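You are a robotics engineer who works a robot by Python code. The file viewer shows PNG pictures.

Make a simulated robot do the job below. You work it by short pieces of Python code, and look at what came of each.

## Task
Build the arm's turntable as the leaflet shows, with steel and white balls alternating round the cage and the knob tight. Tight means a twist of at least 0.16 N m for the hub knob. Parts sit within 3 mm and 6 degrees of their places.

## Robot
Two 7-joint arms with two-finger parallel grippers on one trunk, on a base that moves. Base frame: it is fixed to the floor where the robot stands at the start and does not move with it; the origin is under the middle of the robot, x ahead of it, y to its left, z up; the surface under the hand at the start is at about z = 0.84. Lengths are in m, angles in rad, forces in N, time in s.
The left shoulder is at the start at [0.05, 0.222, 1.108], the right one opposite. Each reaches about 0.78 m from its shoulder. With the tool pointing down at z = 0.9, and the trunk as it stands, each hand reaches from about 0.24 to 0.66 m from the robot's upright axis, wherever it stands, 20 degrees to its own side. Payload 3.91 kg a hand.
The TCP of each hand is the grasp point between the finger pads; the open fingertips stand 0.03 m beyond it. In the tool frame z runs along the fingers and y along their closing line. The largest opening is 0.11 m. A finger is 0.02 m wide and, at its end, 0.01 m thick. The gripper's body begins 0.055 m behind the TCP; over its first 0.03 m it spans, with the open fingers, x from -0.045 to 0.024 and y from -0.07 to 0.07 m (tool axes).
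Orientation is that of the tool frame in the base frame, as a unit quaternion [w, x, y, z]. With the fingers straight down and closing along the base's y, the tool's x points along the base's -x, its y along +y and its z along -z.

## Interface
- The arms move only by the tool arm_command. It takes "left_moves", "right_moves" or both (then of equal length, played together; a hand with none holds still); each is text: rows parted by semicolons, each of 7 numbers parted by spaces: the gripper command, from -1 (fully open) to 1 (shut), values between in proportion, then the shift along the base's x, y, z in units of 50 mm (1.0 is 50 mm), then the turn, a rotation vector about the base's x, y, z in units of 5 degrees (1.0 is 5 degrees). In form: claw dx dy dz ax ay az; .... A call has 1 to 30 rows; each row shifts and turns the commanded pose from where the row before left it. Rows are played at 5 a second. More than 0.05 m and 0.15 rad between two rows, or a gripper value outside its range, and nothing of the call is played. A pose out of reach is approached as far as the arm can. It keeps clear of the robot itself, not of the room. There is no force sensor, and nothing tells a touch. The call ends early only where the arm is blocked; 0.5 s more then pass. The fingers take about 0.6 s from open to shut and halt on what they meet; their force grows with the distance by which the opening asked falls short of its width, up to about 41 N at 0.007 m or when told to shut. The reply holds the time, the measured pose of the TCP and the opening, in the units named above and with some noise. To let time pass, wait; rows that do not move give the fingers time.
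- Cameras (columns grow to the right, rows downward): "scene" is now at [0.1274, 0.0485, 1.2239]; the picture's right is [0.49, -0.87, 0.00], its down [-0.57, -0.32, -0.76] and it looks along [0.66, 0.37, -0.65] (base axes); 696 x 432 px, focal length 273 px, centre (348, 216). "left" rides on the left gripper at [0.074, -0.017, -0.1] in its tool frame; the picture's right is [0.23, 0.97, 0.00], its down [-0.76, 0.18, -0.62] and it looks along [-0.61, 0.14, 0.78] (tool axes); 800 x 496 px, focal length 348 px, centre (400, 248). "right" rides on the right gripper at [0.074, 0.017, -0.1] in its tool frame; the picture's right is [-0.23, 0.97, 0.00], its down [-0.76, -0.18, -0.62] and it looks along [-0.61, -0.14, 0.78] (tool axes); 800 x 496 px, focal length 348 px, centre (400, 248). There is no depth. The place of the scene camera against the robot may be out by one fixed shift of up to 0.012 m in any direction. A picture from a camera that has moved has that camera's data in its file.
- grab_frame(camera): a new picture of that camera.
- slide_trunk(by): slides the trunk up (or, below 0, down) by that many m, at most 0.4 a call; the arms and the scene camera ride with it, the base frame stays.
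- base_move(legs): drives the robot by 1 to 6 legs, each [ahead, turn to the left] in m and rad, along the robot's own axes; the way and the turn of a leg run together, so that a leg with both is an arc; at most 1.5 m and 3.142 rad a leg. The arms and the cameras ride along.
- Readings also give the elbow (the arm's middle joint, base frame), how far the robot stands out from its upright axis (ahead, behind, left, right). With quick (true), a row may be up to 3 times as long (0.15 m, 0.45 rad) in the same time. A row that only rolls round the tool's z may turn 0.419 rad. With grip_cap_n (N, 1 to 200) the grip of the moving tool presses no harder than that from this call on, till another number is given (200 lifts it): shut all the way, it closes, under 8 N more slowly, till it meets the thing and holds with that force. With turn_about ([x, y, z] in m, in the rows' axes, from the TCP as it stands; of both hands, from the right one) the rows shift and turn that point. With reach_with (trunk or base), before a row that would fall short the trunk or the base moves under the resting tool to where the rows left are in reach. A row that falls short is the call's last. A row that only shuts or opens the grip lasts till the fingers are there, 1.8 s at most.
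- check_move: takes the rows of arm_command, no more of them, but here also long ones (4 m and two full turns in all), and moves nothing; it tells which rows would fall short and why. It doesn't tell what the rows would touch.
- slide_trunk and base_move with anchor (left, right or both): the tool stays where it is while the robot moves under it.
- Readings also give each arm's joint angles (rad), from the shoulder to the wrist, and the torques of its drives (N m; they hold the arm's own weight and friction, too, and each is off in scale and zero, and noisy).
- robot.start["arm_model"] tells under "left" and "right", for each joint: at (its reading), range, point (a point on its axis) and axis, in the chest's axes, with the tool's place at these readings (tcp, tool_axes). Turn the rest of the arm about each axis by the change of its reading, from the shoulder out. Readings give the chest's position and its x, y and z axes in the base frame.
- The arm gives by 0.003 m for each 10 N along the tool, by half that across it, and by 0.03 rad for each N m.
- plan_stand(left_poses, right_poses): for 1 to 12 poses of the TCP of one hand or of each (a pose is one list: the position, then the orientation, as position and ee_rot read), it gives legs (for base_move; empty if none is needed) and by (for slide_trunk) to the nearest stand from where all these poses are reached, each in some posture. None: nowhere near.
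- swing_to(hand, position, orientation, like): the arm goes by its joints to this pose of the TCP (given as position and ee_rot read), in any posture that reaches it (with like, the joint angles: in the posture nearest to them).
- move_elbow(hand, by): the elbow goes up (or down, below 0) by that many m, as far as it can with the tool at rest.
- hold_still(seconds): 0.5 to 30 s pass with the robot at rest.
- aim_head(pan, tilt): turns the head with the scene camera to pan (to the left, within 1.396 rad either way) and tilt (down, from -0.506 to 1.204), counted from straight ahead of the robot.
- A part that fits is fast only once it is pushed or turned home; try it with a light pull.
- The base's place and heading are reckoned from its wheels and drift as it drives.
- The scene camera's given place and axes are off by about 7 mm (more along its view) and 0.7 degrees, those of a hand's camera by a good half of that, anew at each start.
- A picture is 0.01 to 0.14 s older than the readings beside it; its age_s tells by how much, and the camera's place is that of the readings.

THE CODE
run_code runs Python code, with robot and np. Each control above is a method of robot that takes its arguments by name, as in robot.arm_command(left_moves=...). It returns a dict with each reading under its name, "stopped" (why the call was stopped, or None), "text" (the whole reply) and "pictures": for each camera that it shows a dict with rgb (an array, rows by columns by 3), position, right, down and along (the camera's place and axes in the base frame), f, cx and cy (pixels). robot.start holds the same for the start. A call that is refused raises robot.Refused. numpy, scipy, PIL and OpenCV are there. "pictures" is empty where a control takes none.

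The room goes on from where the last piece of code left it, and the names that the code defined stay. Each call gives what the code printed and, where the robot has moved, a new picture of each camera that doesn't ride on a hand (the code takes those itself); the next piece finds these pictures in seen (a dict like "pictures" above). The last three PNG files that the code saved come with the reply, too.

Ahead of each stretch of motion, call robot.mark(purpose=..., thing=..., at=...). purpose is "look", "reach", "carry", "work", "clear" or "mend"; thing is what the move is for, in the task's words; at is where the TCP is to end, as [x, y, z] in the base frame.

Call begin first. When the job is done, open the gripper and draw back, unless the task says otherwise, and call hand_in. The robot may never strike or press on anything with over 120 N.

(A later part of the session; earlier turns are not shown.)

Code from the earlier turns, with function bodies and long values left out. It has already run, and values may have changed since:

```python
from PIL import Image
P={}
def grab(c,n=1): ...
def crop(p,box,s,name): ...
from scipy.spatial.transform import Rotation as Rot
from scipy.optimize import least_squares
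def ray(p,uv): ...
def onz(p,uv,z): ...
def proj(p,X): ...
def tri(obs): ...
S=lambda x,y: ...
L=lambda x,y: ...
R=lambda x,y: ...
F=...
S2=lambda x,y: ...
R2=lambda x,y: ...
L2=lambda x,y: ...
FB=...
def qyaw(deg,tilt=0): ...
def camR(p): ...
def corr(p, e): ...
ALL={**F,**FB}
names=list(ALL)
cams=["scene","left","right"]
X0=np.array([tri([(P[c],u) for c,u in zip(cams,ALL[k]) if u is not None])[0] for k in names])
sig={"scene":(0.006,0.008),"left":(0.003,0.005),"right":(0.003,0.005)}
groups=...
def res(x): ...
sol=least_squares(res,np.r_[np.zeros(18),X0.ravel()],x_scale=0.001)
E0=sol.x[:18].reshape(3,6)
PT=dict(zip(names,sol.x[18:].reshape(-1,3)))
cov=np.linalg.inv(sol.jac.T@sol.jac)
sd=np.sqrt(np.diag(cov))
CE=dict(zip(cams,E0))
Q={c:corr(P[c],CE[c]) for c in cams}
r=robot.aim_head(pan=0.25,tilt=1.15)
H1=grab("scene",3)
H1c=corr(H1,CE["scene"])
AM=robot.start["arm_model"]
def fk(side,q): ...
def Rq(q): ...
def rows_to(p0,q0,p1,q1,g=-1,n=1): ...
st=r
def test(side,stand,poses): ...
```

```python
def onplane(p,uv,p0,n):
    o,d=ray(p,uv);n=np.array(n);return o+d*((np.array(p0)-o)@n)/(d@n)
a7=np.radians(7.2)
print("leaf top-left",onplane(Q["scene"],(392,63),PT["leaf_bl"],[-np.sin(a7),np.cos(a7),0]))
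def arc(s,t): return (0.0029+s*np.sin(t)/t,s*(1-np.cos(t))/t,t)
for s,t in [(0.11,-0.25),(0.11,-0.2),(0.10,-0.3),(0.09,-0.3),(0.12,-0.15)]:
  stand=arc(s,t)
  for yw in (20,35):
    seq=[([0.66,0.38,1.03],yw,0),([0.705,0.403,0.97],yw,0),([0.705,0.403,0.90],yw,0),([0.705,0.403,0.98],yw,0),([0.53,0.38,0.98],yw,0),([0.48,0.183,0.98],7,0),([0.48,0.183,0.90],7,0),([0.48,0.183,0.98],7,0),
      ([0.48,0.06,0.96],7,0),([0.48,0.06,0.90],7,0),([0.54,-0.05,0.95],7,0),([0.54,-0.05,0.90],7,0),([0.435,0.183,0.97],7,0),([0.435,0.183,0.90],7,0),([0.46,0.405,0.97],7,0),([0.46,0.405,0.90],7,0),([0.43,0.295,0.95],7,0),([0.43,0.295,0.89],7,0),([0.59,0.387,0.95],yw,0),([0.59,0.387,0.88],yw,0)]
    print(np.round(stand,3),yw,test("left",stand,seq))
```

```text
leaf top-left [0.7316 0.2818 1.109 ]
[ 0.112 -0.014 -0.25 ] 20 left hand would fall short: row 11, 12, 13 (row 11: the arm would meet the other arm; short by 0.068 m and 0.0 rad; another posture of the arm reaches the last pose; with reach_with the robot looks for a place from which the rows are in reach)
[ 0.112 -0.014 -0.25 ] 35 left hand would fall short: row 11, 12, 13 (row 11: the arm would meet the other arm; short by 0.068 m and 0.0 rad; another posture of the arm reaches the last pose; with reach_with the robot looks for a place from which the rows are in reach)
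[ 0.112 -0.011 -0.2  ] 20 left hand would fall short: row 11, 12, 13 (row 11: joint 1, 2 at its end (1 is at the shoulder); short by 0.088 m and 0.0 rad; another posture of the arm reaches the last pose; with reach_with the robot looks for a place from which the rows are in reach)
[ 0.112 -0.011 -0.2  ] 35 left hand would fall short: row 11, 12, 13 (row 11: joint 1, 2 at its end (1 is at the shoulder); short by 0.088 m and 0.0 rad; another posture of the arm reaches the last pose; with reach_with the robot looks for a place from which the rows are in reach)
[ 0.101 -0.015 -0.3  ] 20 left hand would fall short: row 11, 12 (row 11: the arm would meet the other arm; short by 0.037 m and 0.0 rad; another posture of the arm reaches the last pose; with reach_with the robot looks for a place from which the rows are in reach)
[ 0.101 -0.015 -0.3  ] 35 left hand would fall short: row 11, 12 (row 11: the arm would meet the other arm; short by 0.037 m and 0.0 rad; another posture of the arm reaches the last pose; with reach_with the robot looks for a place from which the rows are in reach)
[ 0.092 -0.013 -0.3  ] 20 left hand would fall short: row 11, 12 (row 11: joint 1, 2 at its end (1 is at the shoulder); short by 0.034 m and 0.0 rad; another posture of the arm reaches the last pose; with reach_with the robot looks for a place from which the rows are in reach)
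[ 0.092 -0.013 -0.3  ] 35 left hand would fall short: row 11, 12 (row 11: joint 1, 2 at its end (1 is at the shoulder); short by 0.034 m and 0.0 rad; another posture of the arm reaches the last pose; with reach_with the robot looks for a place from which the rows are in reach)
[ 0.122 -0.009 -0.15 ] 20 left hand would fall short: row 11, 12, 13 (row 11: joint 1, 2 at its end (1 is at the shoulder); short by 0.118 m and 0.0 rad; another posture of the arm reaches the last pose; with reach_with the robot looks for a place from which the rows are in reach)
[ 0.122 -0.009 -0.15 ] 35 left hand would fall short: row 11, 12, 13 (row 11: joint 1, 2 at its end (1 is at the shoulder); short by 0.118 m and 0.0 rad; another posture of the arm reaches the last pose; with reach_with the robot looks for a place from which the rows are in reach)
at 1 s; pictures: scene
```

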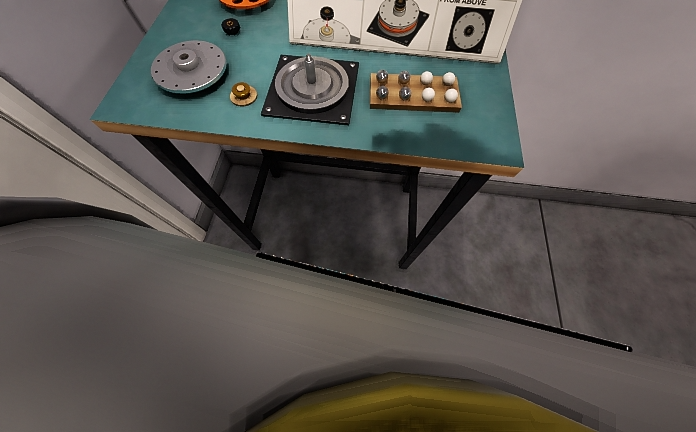

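```python
def test2(stand,poses,park):
    x,y,h=stand;Rz=Rot.from_euler('z',-h)
    p0=np.array(st["left_position"]);q0=st["left_ee_rot"];rows=[]
    for p,yaw,tilt in poses:
        p1=Rz.apply(np.array(p)-[x,y,0]);q1=qyaw(yaw-np.degrees(h),tilt)
        rows.append(rows_to(p0,q0,p1,q1));p0,q0=p1,q1
    rr=[rows_to(np.array(st["right_position"]),st["right_ee_rot"],park[0],qyaw(park[1]))]+["-1 0 0 0 0 0 0"]*(len(rows)-1)
    return robot.check_move(left_moves=";".join(rows),right_moves=";".join(rr))["text"]
for s,t in [(0.11,-0.25),(0.11,-0.2),(0.10,-0.3),(0.09,-0.3)]:
  stand=arc(s,t)
  for y2 in (7,-20,50,90):
    yw=25
    seq=[([0.66,0.38,1.03],yw,0),([0.705,0.403,0.90],yw,0),([0.705,0.403,0.98],yw,0),([0.53,0.38,0.98],yw,0),([0.48,0.183,0.98],7,0),([0.48,0.183,0.90],7,0),([0.48,0.183,0.98],7,0),
      ([0.48,0.06,0.96],y2,0),([0.48,0.06,0.90],y2,0),([0.54,-0.05,0.95],y2,0),([0.54,-0.05,0.90],y2,0),([0.435,0.183,0.97],y2,0),([0.435,0.183,0.90],y2,0),([0.46,0.405,0.97],7,0),([0.46,0.405,0.90],7,0),([0.43,0.295,0.95],7,0),([0.43,0.295,0.89],7,0),([0.59,0.387,0.88],yw,0)]
    print(np.round(stand,3),y2,test2(stand,seq,([0.36,-0.25,1.08],0))[:200])
```

```text
[ 0.112 -0.014 -0.25 ] 7 left hand would fall short: row 10, 11, 12 (row 10: joint 1, 2 at its end (1 is at the shoulder); short by 0.06 m and 0.0 rad; another posture of the arm reaches the last pose; with reach_with the rob
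[ 0.112 -0.014 -0.25 ] -20 left hand would fall short: row 10, 11, 12 (row 10: joint 1, 2 at its end (1 is at the shoulder); short by 0.057 m and 0.0 rad; another posture of the arm reaches the last pose; with reach_with the ro
[ 0.112 -0.014 -0.25 ] 50 left hand would fall short: row 10, 11, 12 (row 10: joint 1, 2 at its end (1 is at the shoulder); short by 0.058 m and 0.0 rad; another posture of the arm reaches the last pose; with reach_with the ro
[ 0.112 -0.014 -0.25 ] 90 left hand would fall short: row 10, 11, 12 (row 10: joint 1, 2 at its end (1 is at the shoulder); short by 0.055 m and 0.0 rad; another posture of the arm reaches the last pose; with reach_with the ro
[ 0.112 -0.011 -0.2  ] 7 every row is in reach
[ 0.112 -0.011 -0.2  ] -20 every row is in reach
[ 0.112 -0.011 -0.2  ] 50 every row is in reach
[ 0.112 -0.011 -0.2  ] 90 left hand would fall short: row 10, 11, 12 (row 10: joint 1, 2 at its end (1 is at the shoulder); short by 0.087 m and 0.0 rad; another posture of the arm reaches the last pose; with reach_with the ro
[ 0.101 -0.015 -0.3  ] 7 left hand would fall short: row 10, 11 (row 10: joint 1, 2 at its end (1 is at the shoulder); short by 0.033 m and 0.0 rad; another posture of the arm reaches the last pose; with reach_with the robot 
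[ 0.101 -0.015 -0.3  ] -20 every row is in reach
[ 0.101 -0.015 -0.3  ] 50 left hand would fall short: row 10, 11 (row 10: joint 1, 2 at its end (1 is at the shoulder); short by 0.029 m and 0.0 rad; another posture of the arm reaches the last pose; with reach_with the robot 
[ 0.101 -0.015 -0.3  ] 90 left hand would fall short: row 10, 11 (row 10: joint 1, 2 at its end (1 is at the shoulder); short by 0.03 m and 0.0 rad; another posture of the arm reaches the last pose; with reach_with the robot l
[ 0.092 -0.013 -0.3  ] 7 every row is in reach
[ 0.092 -0.013 -0.3  ] -20 every row is in reach
[ 0.092 -0.013 -0.3  ] 50 every row is in reach
[ 0.092 -0.013 -0.3  ] 90 every row is in reach
at 1 s; pictures: scene
```

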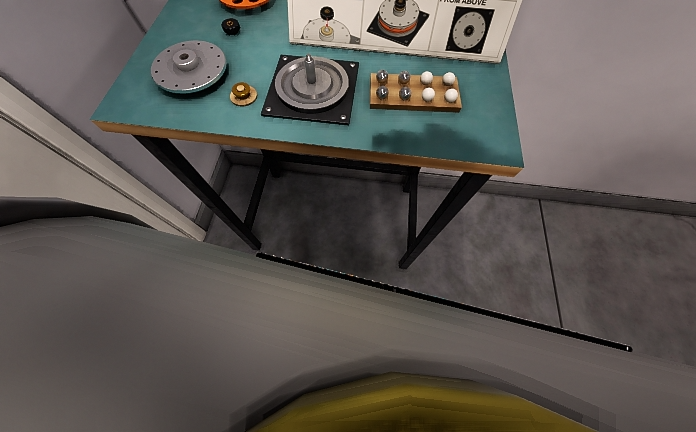

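```python
def ik(side,p,Rt,q0,w=1e-3):
    lo,hi=np.array(AM[side]["range"]).T
    def f(q):
        pp,RR,_=fk(side,q)
        return np.r_[(pp-p)*10,Rot.from_matrix(RR@Rt.T).as_rotvec(),w*(q-q0)]
    s=least_squares(f,np.clip(q0,lo+1e-3,hi-1e-3),bounds=(lo,hi));return s.x,np.linalg.norm(s.fun[:6])
def elbow_scan(side,p,zc,stand):
    # shoulder joints and wrist pitch over the elbow's circle
    x,y,h=stand;pr=Rot.from_euler('z',-h).apply(np.array(p)-[x,y,0]);W=pr+[0,0,0.19-zc]
    Sh=np.array([0.05,0.2222 if side=="left" else -0.2222,0]);d=W-Sh;D=np.linalg.norm(d);a,b=0.298,0.289
    if D>a+b: return D,None
    u=d/D;c=(D*D+a*a-b*b)/(2*D);rr=np.sqrt(a*a-c*c)
    up=np.array([0,0,1.])-u*u[2];up/=np.linalg.norm(up);out=np.cross(up,u)
    best={"flip":(-9,),"norm":(-9,)}
    for ph in np.radians(np.arange(-30,181,2)):
        e=c*u+rr*(np.cos(ph)*up+np.sin(ph)*out);v=e/a;fo=(d-e)/b
        q6=np.arccos(-fo[2]);q2=np.arcsin(np.clip(v[1],-1,1));q1=np.arctan2(v[0],-v[2])
        m=min(2.007-q6,q2+0.40,2.967-q1,q1+1.152)
        if m>best["norm"][0]: best["norm"]=(round(m,2),round(np.degrees(ph)))
        q1f=(q1)%(2*np.pi)-np.pi;m=min(2.007-q6,2.566-(np.pi-q2),q1f+1.152,2.967-q1f)
        if m>best["flip"][0]: best["flip"]=(round(m,2),round(np.degrees(ph)))
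    return round(D,3),best
pts={"cage":[0.705,0.403,0.90],"post":[0.48,0.183,0.93],"farball":[0.542,-0.047,0.90],"wball":[0.504,-0.055,0.90],"washer":[0.43,0.295,0.89],"knob":[0.59,0.387,0.88]}
for stand in [arc(0.09,-0.3),arc(0.11,-0.25),(0.12,0.1,-0.1)]:
  for zc in (1.108,1.03):
    print(np.round(stand,3),zc)
    for k,p in pts.items(): print("   ",k,elbow_scan("left",p,zc,stand))
```

```text
[ 0.092 -0.013 -0.3  ] 1.108
    cage (np.float64(0.546), {'flip': (np.float64(0.03), 24), 'norm': (np.float64(0.85), 2)})
    post (np.float64(0.275), {'flip': (np.float64(0.57), 68), 'norm': (np.float64(0.6), 78)})
    farball (np.float64(0.409), {'flip': (np.float64(-0.16), 66), 'norm': (np.float64(0.79), 64)})
    wball (np.float64(0.383), {'flip': (np.float64(-0.17), 68), 'norm': (np.float64(0.79), 66)})
    washer (np.float64(0.252), {'flip': (np.float64(0.7), 76), 'norm': (np.float64(0.51), -24)})
    knob (np.float64(0.437), {'flip': (np.float64(0.64), 58), 'norm': (np.float64(0.78), -24)})
[ 0.092 -0.013 -0.3  ] 1.03
    cage (np.float64(0.549), {'flip': (np.float64(0.2), 26), 'norm': (np.float64(0.69), 8)})
    post (np.float64(0.289), {'flip': (np.float64(0.54), 72), 'norm': (np.float64(0.41), 82)})
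    farball (np.float64(0.413), {'flip': (np.float64(-0.11), 76), 'norm': (np.float64(0.76), 54)})
    wball (np.float64(0.388), {'flip': (np.float64(-0.13), 78), 'norm': (np.float64(0.76), 56)})
    washer (np.float64(0.256), {'flip': (np.float64(0.56), 76), 'norm': (np.float64(0.32), -26)})
    knob (np.float64(0.437), {'flip': (np.float64(0.64), 66), 'norm': (np.float64(0.66), -30)})
[ 0.112 -0.014 -0.25 ] 1.108
    cage (np.float64(0.535), {'flip': (np.float64(0.08), 12), 'norm': (np.float64(0.9), 4)})
    post (np.float64(0.265), {'flip': (np.float64(0.51), 66), 'norm': (np.float64(0.64), 76)})
    farball (np.float64(0.404), {'flip': (np.float64(-0.2), 70), 'norm': (np.float64(0.75), 66)})
    wball (np.float64(0.379), {'flip': (np.float64(-0.22), 72), 'norm': (np.float64(0.74), 68)})
    washer (np.float64(0.241), {'flip': (np.float64(0.71), 74), 'norm': (np.float64(0.49), -22)})
    knob (np.float64(0.425), {'flip': (np.float64(0.6), 56), 'norm': (np.float64(0.75), -22)})
[ 0.112 -0.014 -0.25 ] 1.03
    cage (np.float64(0.538), {'flip': (np.float64(0.23), 36), 'norm': (np.float64(0.74), 6)})
    post (np.float64(0.28), {'flip': (np.float64(0.52), 74), 'norm': (np.float64(0.44), 80)})
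    farball (np.float64(0.408), {'flip': (np.float64(-0.17), 78), 'norm': (np.float64(0.72), 58)})
    wball (np.float64(0.383), {'flip': (np.float64(-0.18), 80), 'norm': (np.float64(0.72), 60)})
    washer (np.float64(0.245), {'flip': (np.float64(0.58), 76), 'norm': (np.float64(0.29), -24)})
    knob (np.float64(0.426), {'flip': (np.float64(0.63), 68), 'norm': (np.float64(0.63), -26)})
[ 0.12  0.1  -0.1 ] 1.108
    cage (np.float64(0.521), {'flip': (np.float64(-0.04), 40), 'norm': (np.float64(0.88), 30)})
    post (np.float64(0.318), {'flip': (np.float64(-0.01), 66), 'norm': (np.float64(0.86), 60)})
    farball (np.float64(0.505), {'flip': (np.float64(-0.75), 86), 'norm': (np.float64(0.22), 98)})
    wball (np.float64(0.485), {'flip': (np.float64(-0.76), 94), 'norm': (np.float64(0.22), 88)})
    washer (np.float64(0.241), {'flip': (np.float64(0.3), 58), 'norm': (np.float64(0.84), 68)})
    knob (np.float64(0.406), {'flip': (np.float64(0.2), 48), 'norm': (np.float64(0.88), 58)})
[ 0.12  0.1  -0.1 ] 1.03
    cage (np.float64(0.524), {'flip': (np.float64(0.04), 54), 'norm': (np.float64(0.77), 20)})
    post (np.float64(0.33), {'flip': (np.float64(0.04), 74), 'norm': (np.float64(0.69), 60)})
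    farball (np.float64(0.508), {'flip': (np.float64(-0.76), 90), 'norm': (np.float64(0.22), 78)})
    wball (np.float64(0.489), {'flip': (np.float64(-0.76), 78), 'norm': (np.float64(0.21), 90)})
    washer (np.float64(0.244), {'flip': (np.float64(0.41), 68), 'norm': (np.float64(0.62), 72)})
    knob (np.float64(0.406), {'flip': (np.float64(0.31), 60), 'norm': (np.float64(0.69), 64)})
at 1 s; pictures: none, as the robot has not moved
```

```python
robot.mark(purpose="reach",thing="cage",at=[0.48,0.14,1.21])
r=robot.base_move(legs=[[0.105,-0.27]])
print(r["text"])
r=robot.aim_head(pan=0.80,tilt=0.68)
st=r
print(r["text"])
V={}
for c in cams:
    V[c]=grab(c,3)
    print(c,{k:v for k,v in V[c].items() if k!='rgb'})
Image.fromarray(V["left"]["rgb"]).save("a.png");Image.fromarray(V["right"]["rgb"]).save("b.png")
crop(V["scene"],(0,0,696,432),2,"c.png")
```

```text
t: 2.9
left_position: [0.4744, 0.14, 1.2136]
left_ee_rot: [0.0, 0.136, 0.991, 0.001]
left_finger_gap: 0.1101
left_joint angles: [-0.12, 2.395, 0.719, 1.782, -0.641, 1.765, -2.464]
left_joint torques: [5.1, 3.59, 3.43, -3.83, 0.0, -0.01, 0.05]
left_elbow: [0.3008, 0.3604, 1.3306]
right_position: [0.494, -0.1099, 1.1287]
right_ee_rot: [0.0, 0.136, 0.991, 0.001]
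right_finger_gap: 0.1103
right_joint angles: [1.836, 0.112, -1.19, 1.395, -1.36, 2.009, -1.759]
right_joint torques: [12.05, 1.89, 4.04, -1.17, -0.19, -0.09, -0.01]
right_elbow: [0.3589, -0.331, 1.1924]
trunk travel left (down, up): [-0.35, 0.132]
robot x, y, heading: [0.1, -0.0107, -0.274]
stands out: [0.449, 0.293, 0.49, 0.304]
chest position: [0.1004, -0.0134, 1.1079]
chest axes: [[0.9631, -0.2692, -0.0002], [0.2692, 0.9631, 0.0], [0.0002, -0.0001, 1.0]]
head pan, tilt: [0.25, 1.148]
t: 4.3
left_position: [0.4748, 0.14, 1.2136]
left_ee_rot: [0.0, 0.136, 0.991, 0.001]
left_finger_gap: 0.1101
left_joint angles: [-0.12, 2.395, 0.719, 1.782, -0.641, 1.765, -2.464]
left_joint torques: [5.45, 4.05, 3.57, -3.83, 0.01, -0.03, 0.04]
left_elbow: [0.3045, 0.3602, 1.3316]
right_position: [0.4942, -0.1101, 1.1288]
right_ee_rot: [0.0, 0.137, 0.991, 0.001]
right_finger_gap: 0.1103
right_joint angles: [1.838, 0.113, -1.19, 1.396, -1.36, 2.011, -1.759]
right_joint torques: [11.85, 1.98, 4.09, -1.03, -0.19, -0.12, 0.01]
right_elbow: [0.3591, -0.3303, 1.1938]
trunk travel left (down, up): [-0.35, 0.132]
robot x, y, heading: [0.1005, -0.0108, -0.274]
stands out: [0.448, 0.293, 0.49, 0.304]
chest position: [0.1007, -0.0134, 1.1079]
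chest axes: [[0.963, -0.2696, 0.0], [0.2696, 0.963, 0.0], [0.0, 0.0, 1.0]]
head pan, tilt: [0.799, 0.679]
scene {'position': array([0.2281, 0.0264, 1.2267]), 'right': array([ 0.5024, -0.8646,  0.    ]), 'down': array([-0.5434, -0.3158, -0.7778]), 'along': array([ 0.6725,  0.3908, -0.6285]), 'f': 273.3, 'cx': 348.0, 'cy': 216.0, 'age_s': 0.017}
left {'position': array([0.398 , 0.1432, 1.3114]), 'right': array([0.0442, 0.999 , 0.0002]), 'down': array([ 0.7822, -0.0348,  0.6221]), 'along': array([ 0.6215, -0.0273, -0.7829]), 'f': 347.8, 'cx': 400.0, 'cy': 248.0, 'age_s': 0.016}
right {'position': array([ 0.4268, -0.075 ,  1.2281]), 'right': array([ 0.4809,  0.8768, -0.0006]), 'down': array([ 0.6854, -0.3755,  0.6238]), 'along': array([ 0.5467, -0.3004, -0.7816]), 'f': 347.8, 'cx': 400.0, 'cy': 248.0, 'age_s': 0.021}
at 4 s; pictures: scene, a.png, b.png, c.png
```

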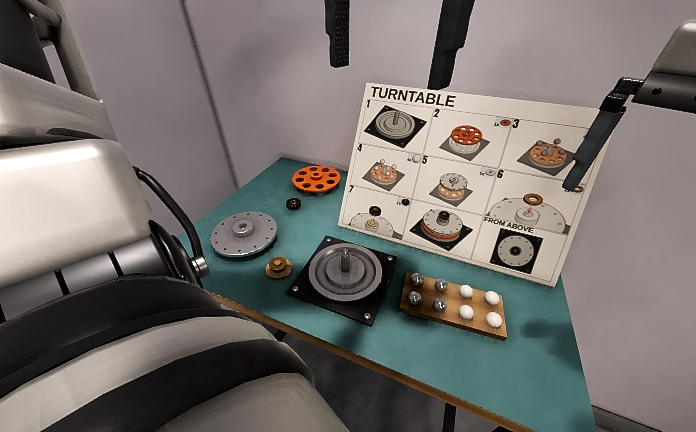

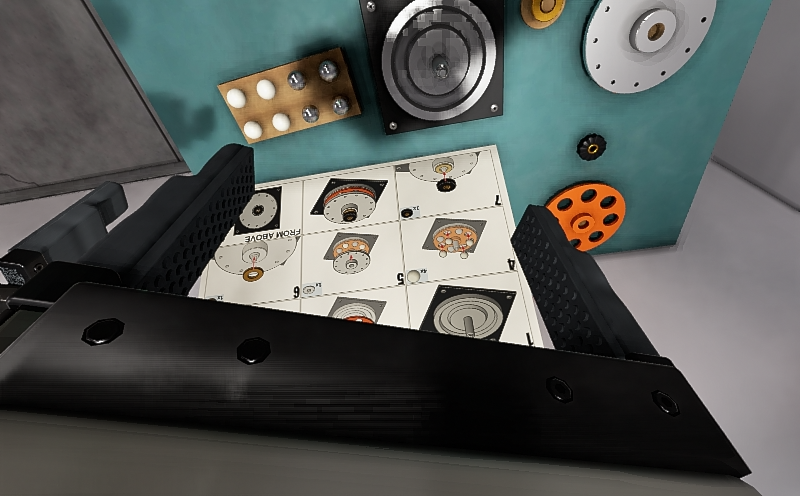

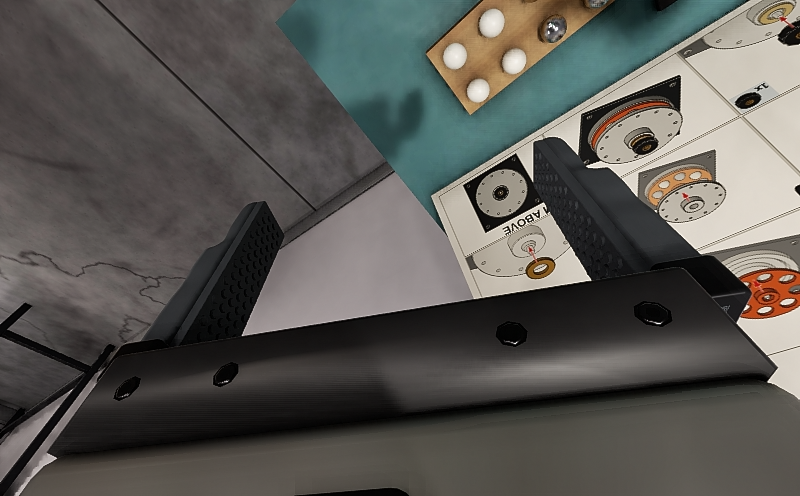

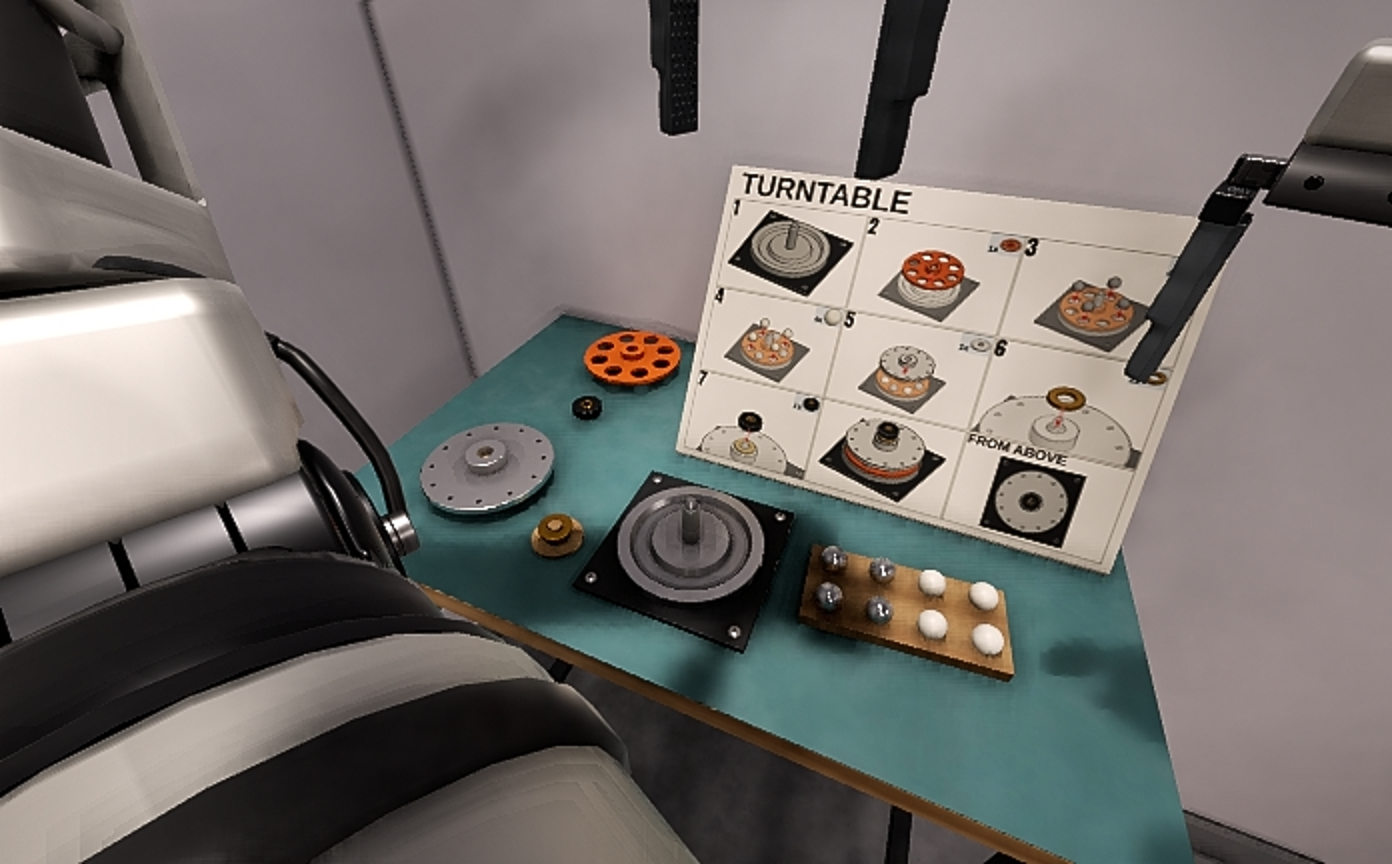

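```python
crop(V["scene"],(335,75,605,295),5,"a.png")
crop(V["left"],(340,0,720,260),4,"b.png")
crop(V["left"],(200,20,400,160),6,"c.png")
```

```text
at 4 s; pictures: a.png, b.png, c.png
```

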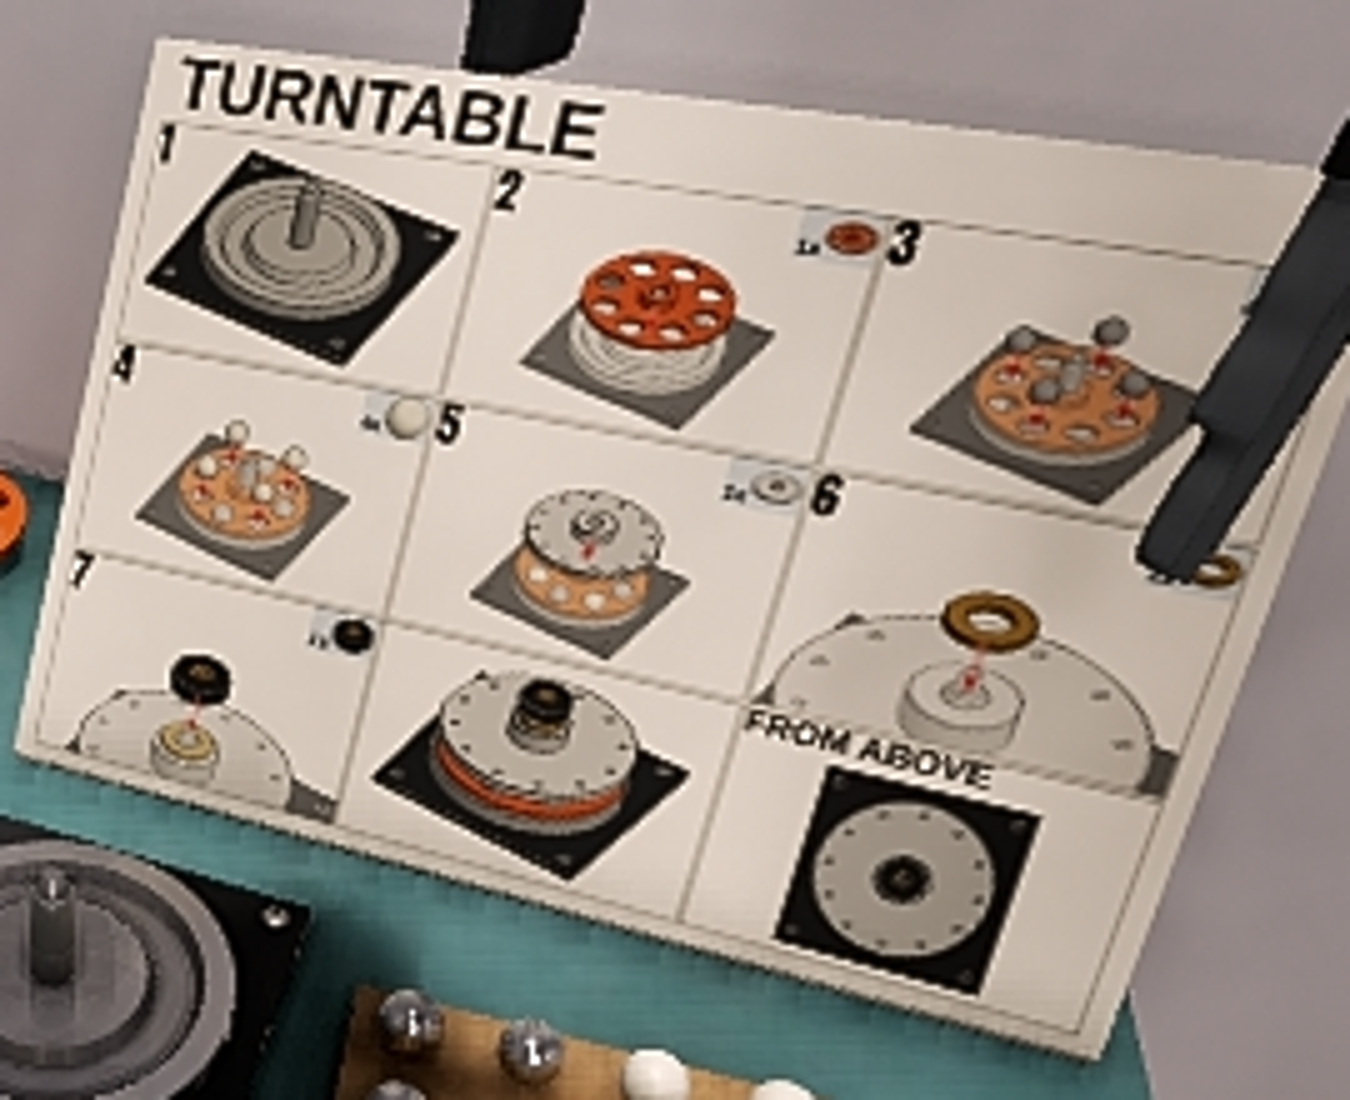

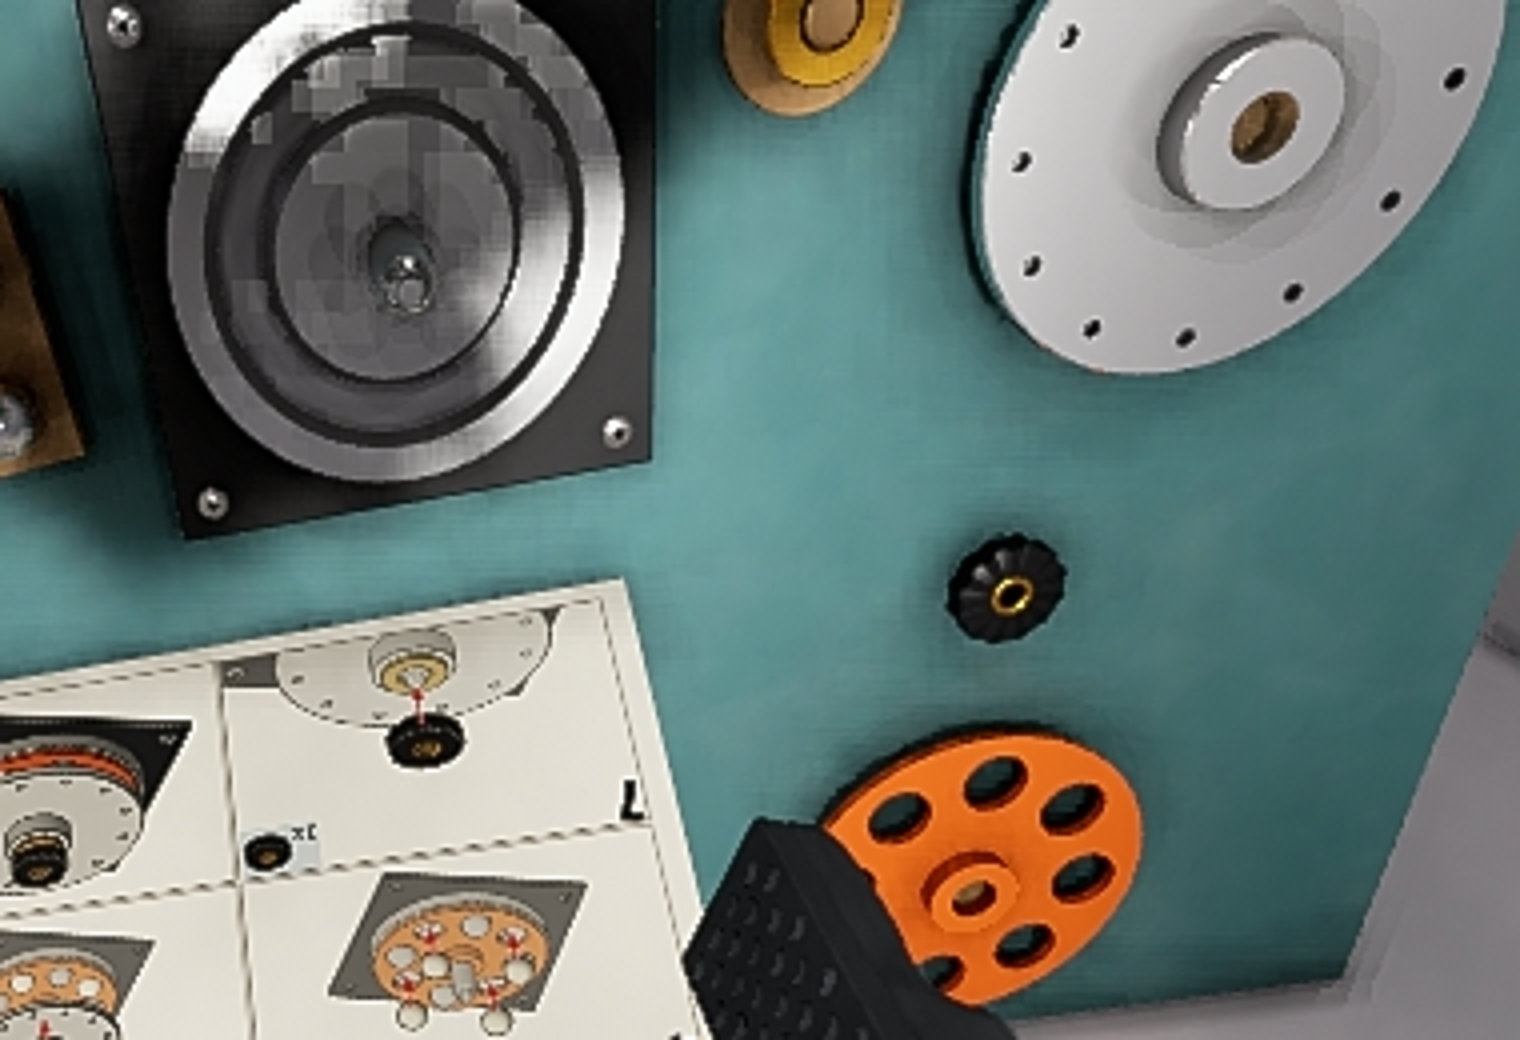

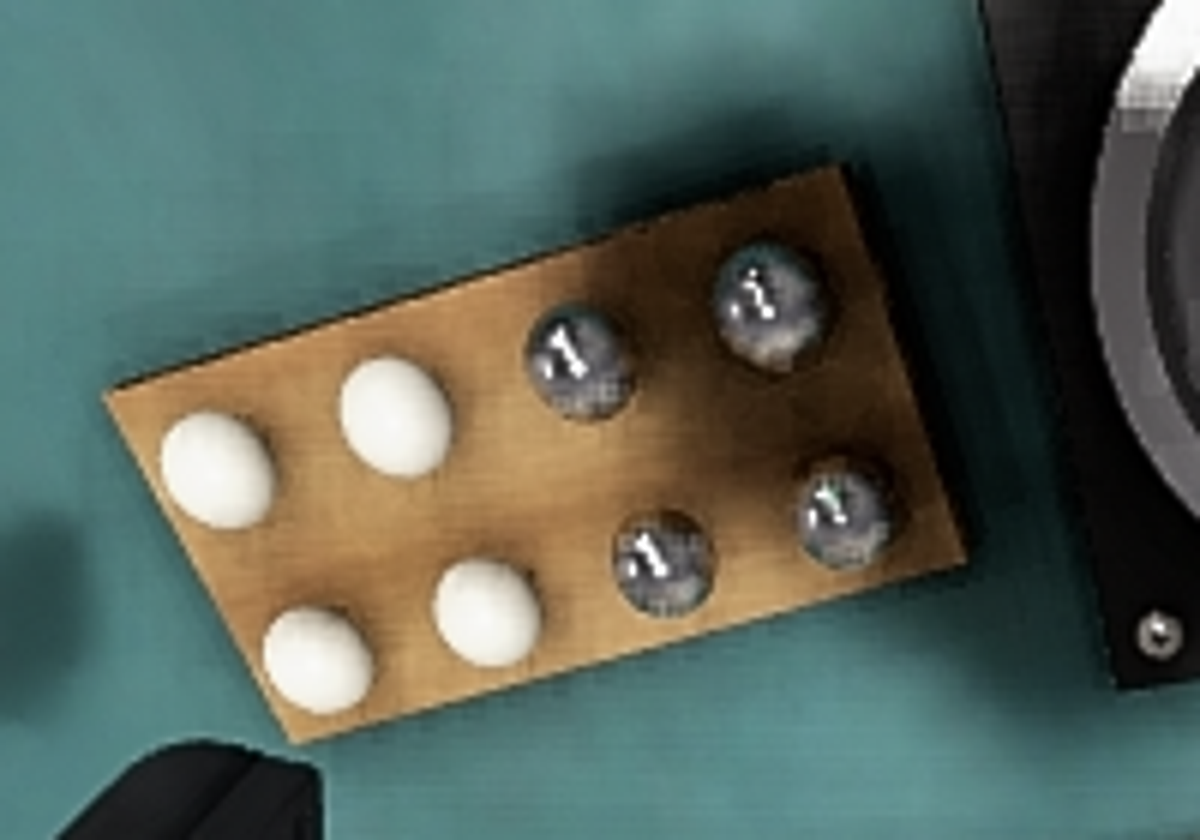

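```python
crop(V["scene"],(200,150,420,335),6,"a.png")
crop(V["scene"],(390,260,520,350),8,"b.png")
im=Image.fromarray(V["right"]["rgb"]).crop((420,0,800,330)).rotate(180).resize((1330,1155),Image.BICUBIC);im.save("c.png")
```

```text
at 4 s; pictures: a.png, b.png, c.png
```

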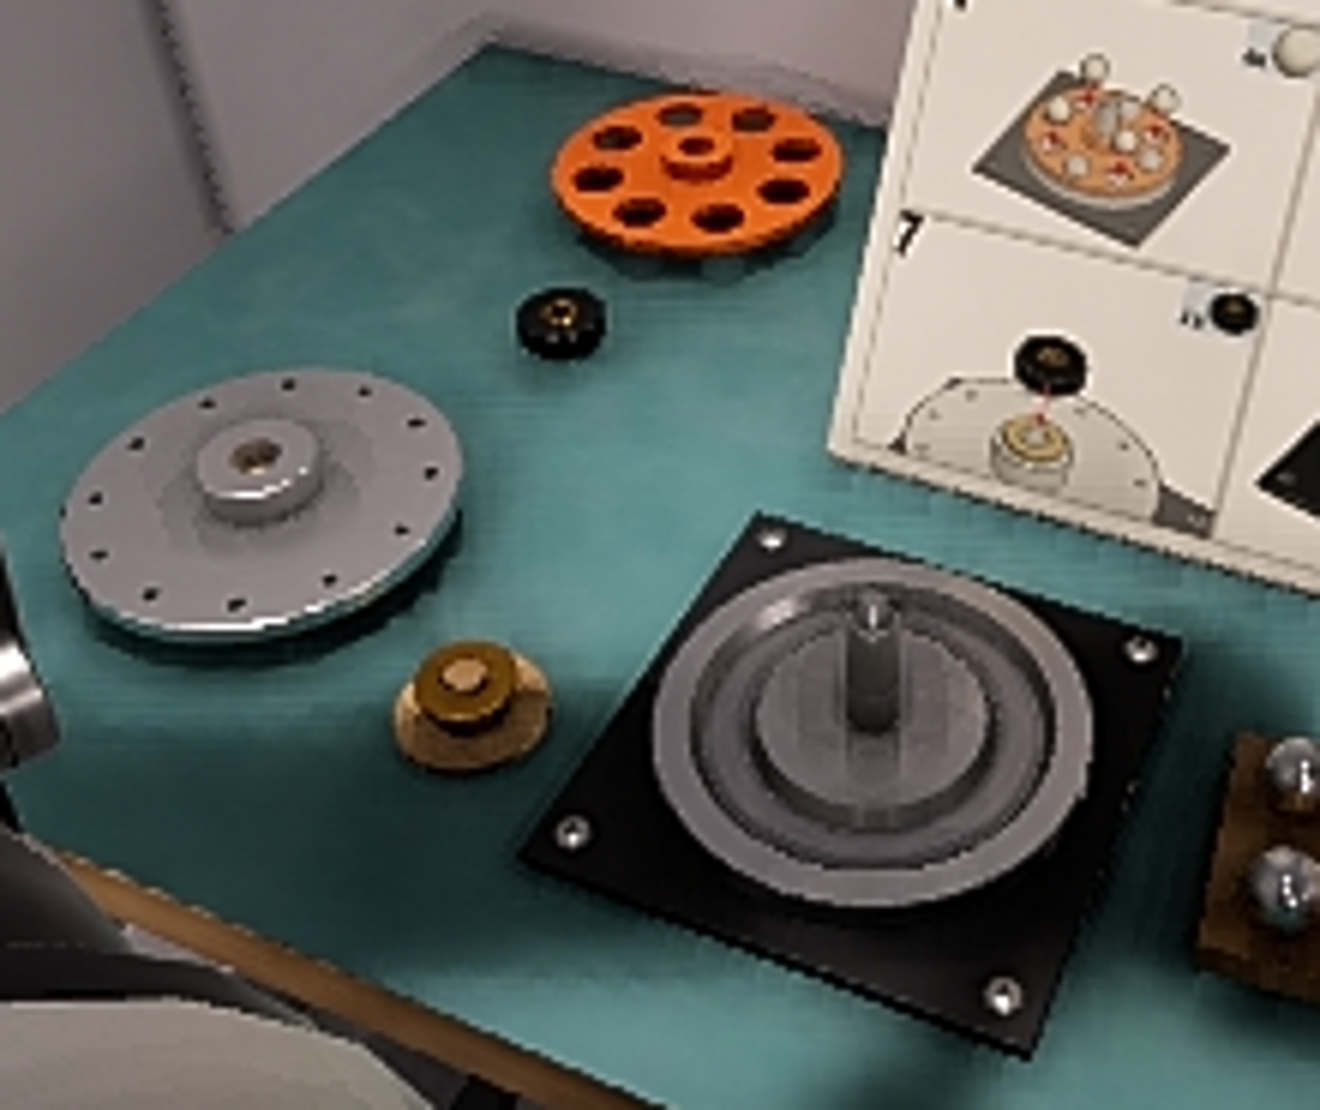

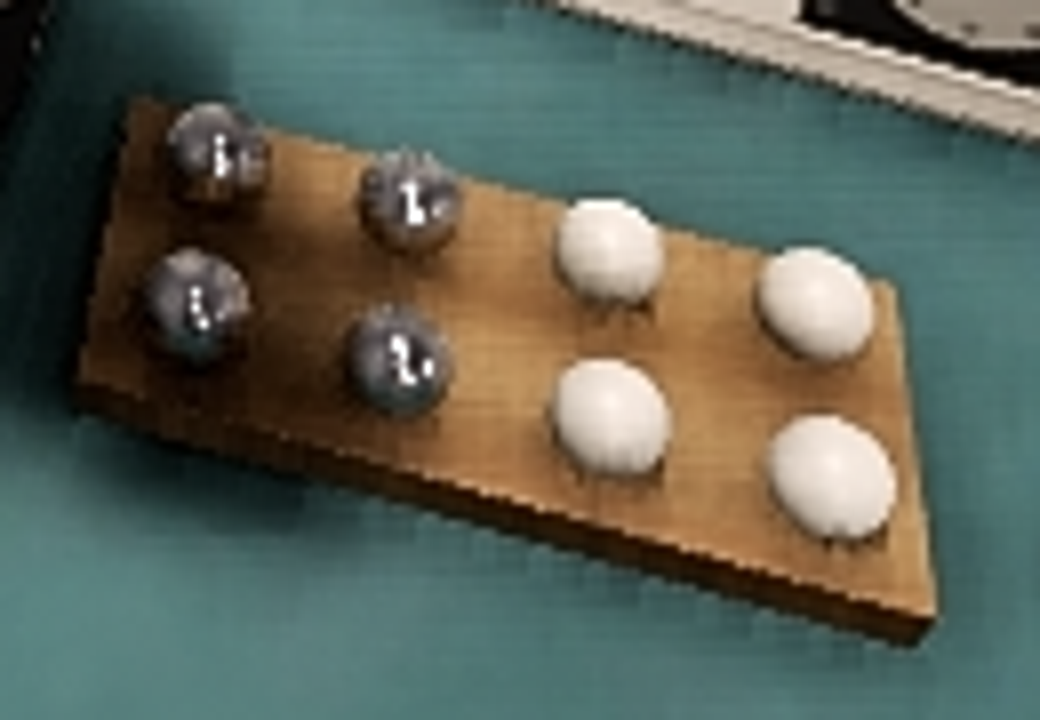

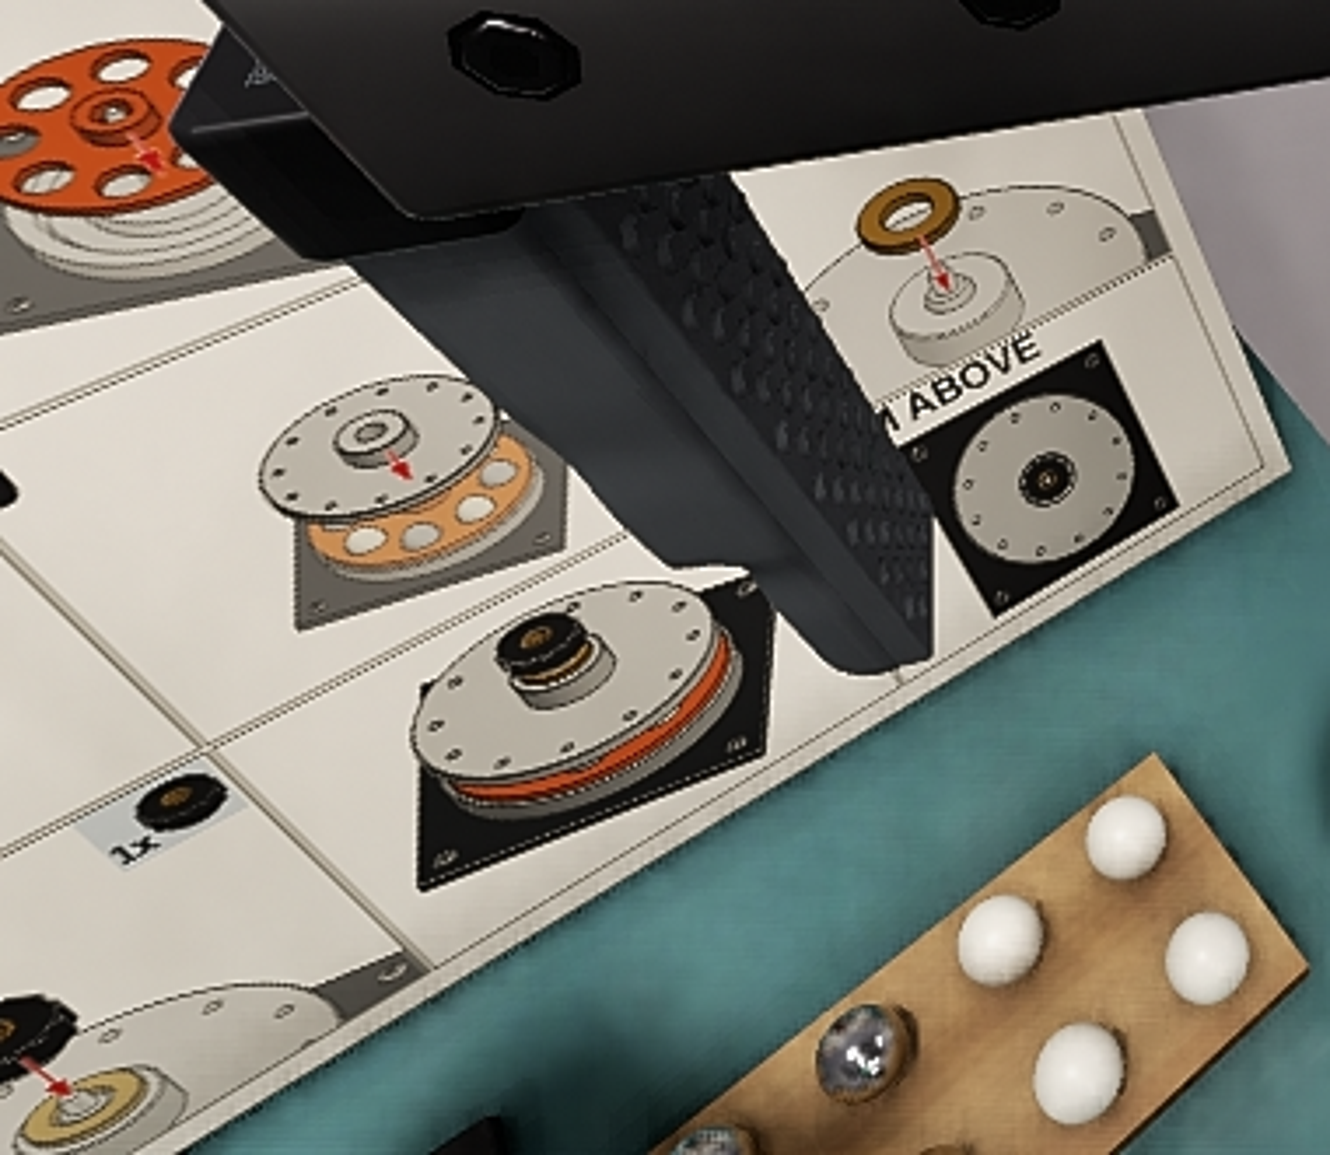

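```python
def gam(p,g=0.55):
    q=dict(p);q["rgb"]=(255*(p["rgb"]/255.)**g).astype(np.uint8);return q
def overlay(p,box,s,name,curves=(),pts=(),g=1.0):
    from PIL import ImageDraw
    im=Image.fromarray(gam(p,g)["rgb"]).crop(box); im=im.resize((int(im.width*s),int(im.height*s)),Image.BICUBIC)
    d=ImageDraw.Draw(im)
    for c in curves:
        c=(np.asarray(c)-box[:2])*s; d.line([tuple(x) for x in c],fill=(0,255,0),width=1)
    for u in pts:
        x,y=(np.asarray(u)-box[:2])*s; d.ellipse((x-2,y-2,x+2,y+2),fill=(255,0,255))
    im.save(name)
def tool_cam(side,e):
    sg=-1 if side=="left" else 1
    # nominal camera in the tool frame, from the start readings
    Rt=np.array([[-1,0,0],[0,1,0],[0,0,-1.]])
    al=np.array([-0.6065,-sg*0.1417,0.7824]);al/=np.linalg.norm(al)
    ri=np.array([-sg*0.2275,0.9738,0]);ri-=al*(ri@al);ri/=np.linalg.norm(ri)
    p=dict(position=np.array([0.074,sg*0.0173,-0.1]),right=ri,down=np.cross(al,ri),along=al,f=347.8,cx=400.,cy=248.)
    return corr(p,e)
tc=tool_cam("left",np.zeros(6))
fp=[proj(tc,[x,y,0.03]) for y in(-0.055,0.055) for x in (0.01,-0.01)];print(fp)
overlay(P["left"],(150,130,290,310),7,"a.png",pts=fp,g=0.5)
overlay(P["left"],(490,190,680,370),7,"b.png",pts=fp,g=0.5)
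```

```text
[array([268.0842, 147.8736]), array([268.2036, 192.0929]), array([528.8226, 203.3895]), array([509.5156, 239.244 ])]
at 4 s; pictures: a.png, b.png
```

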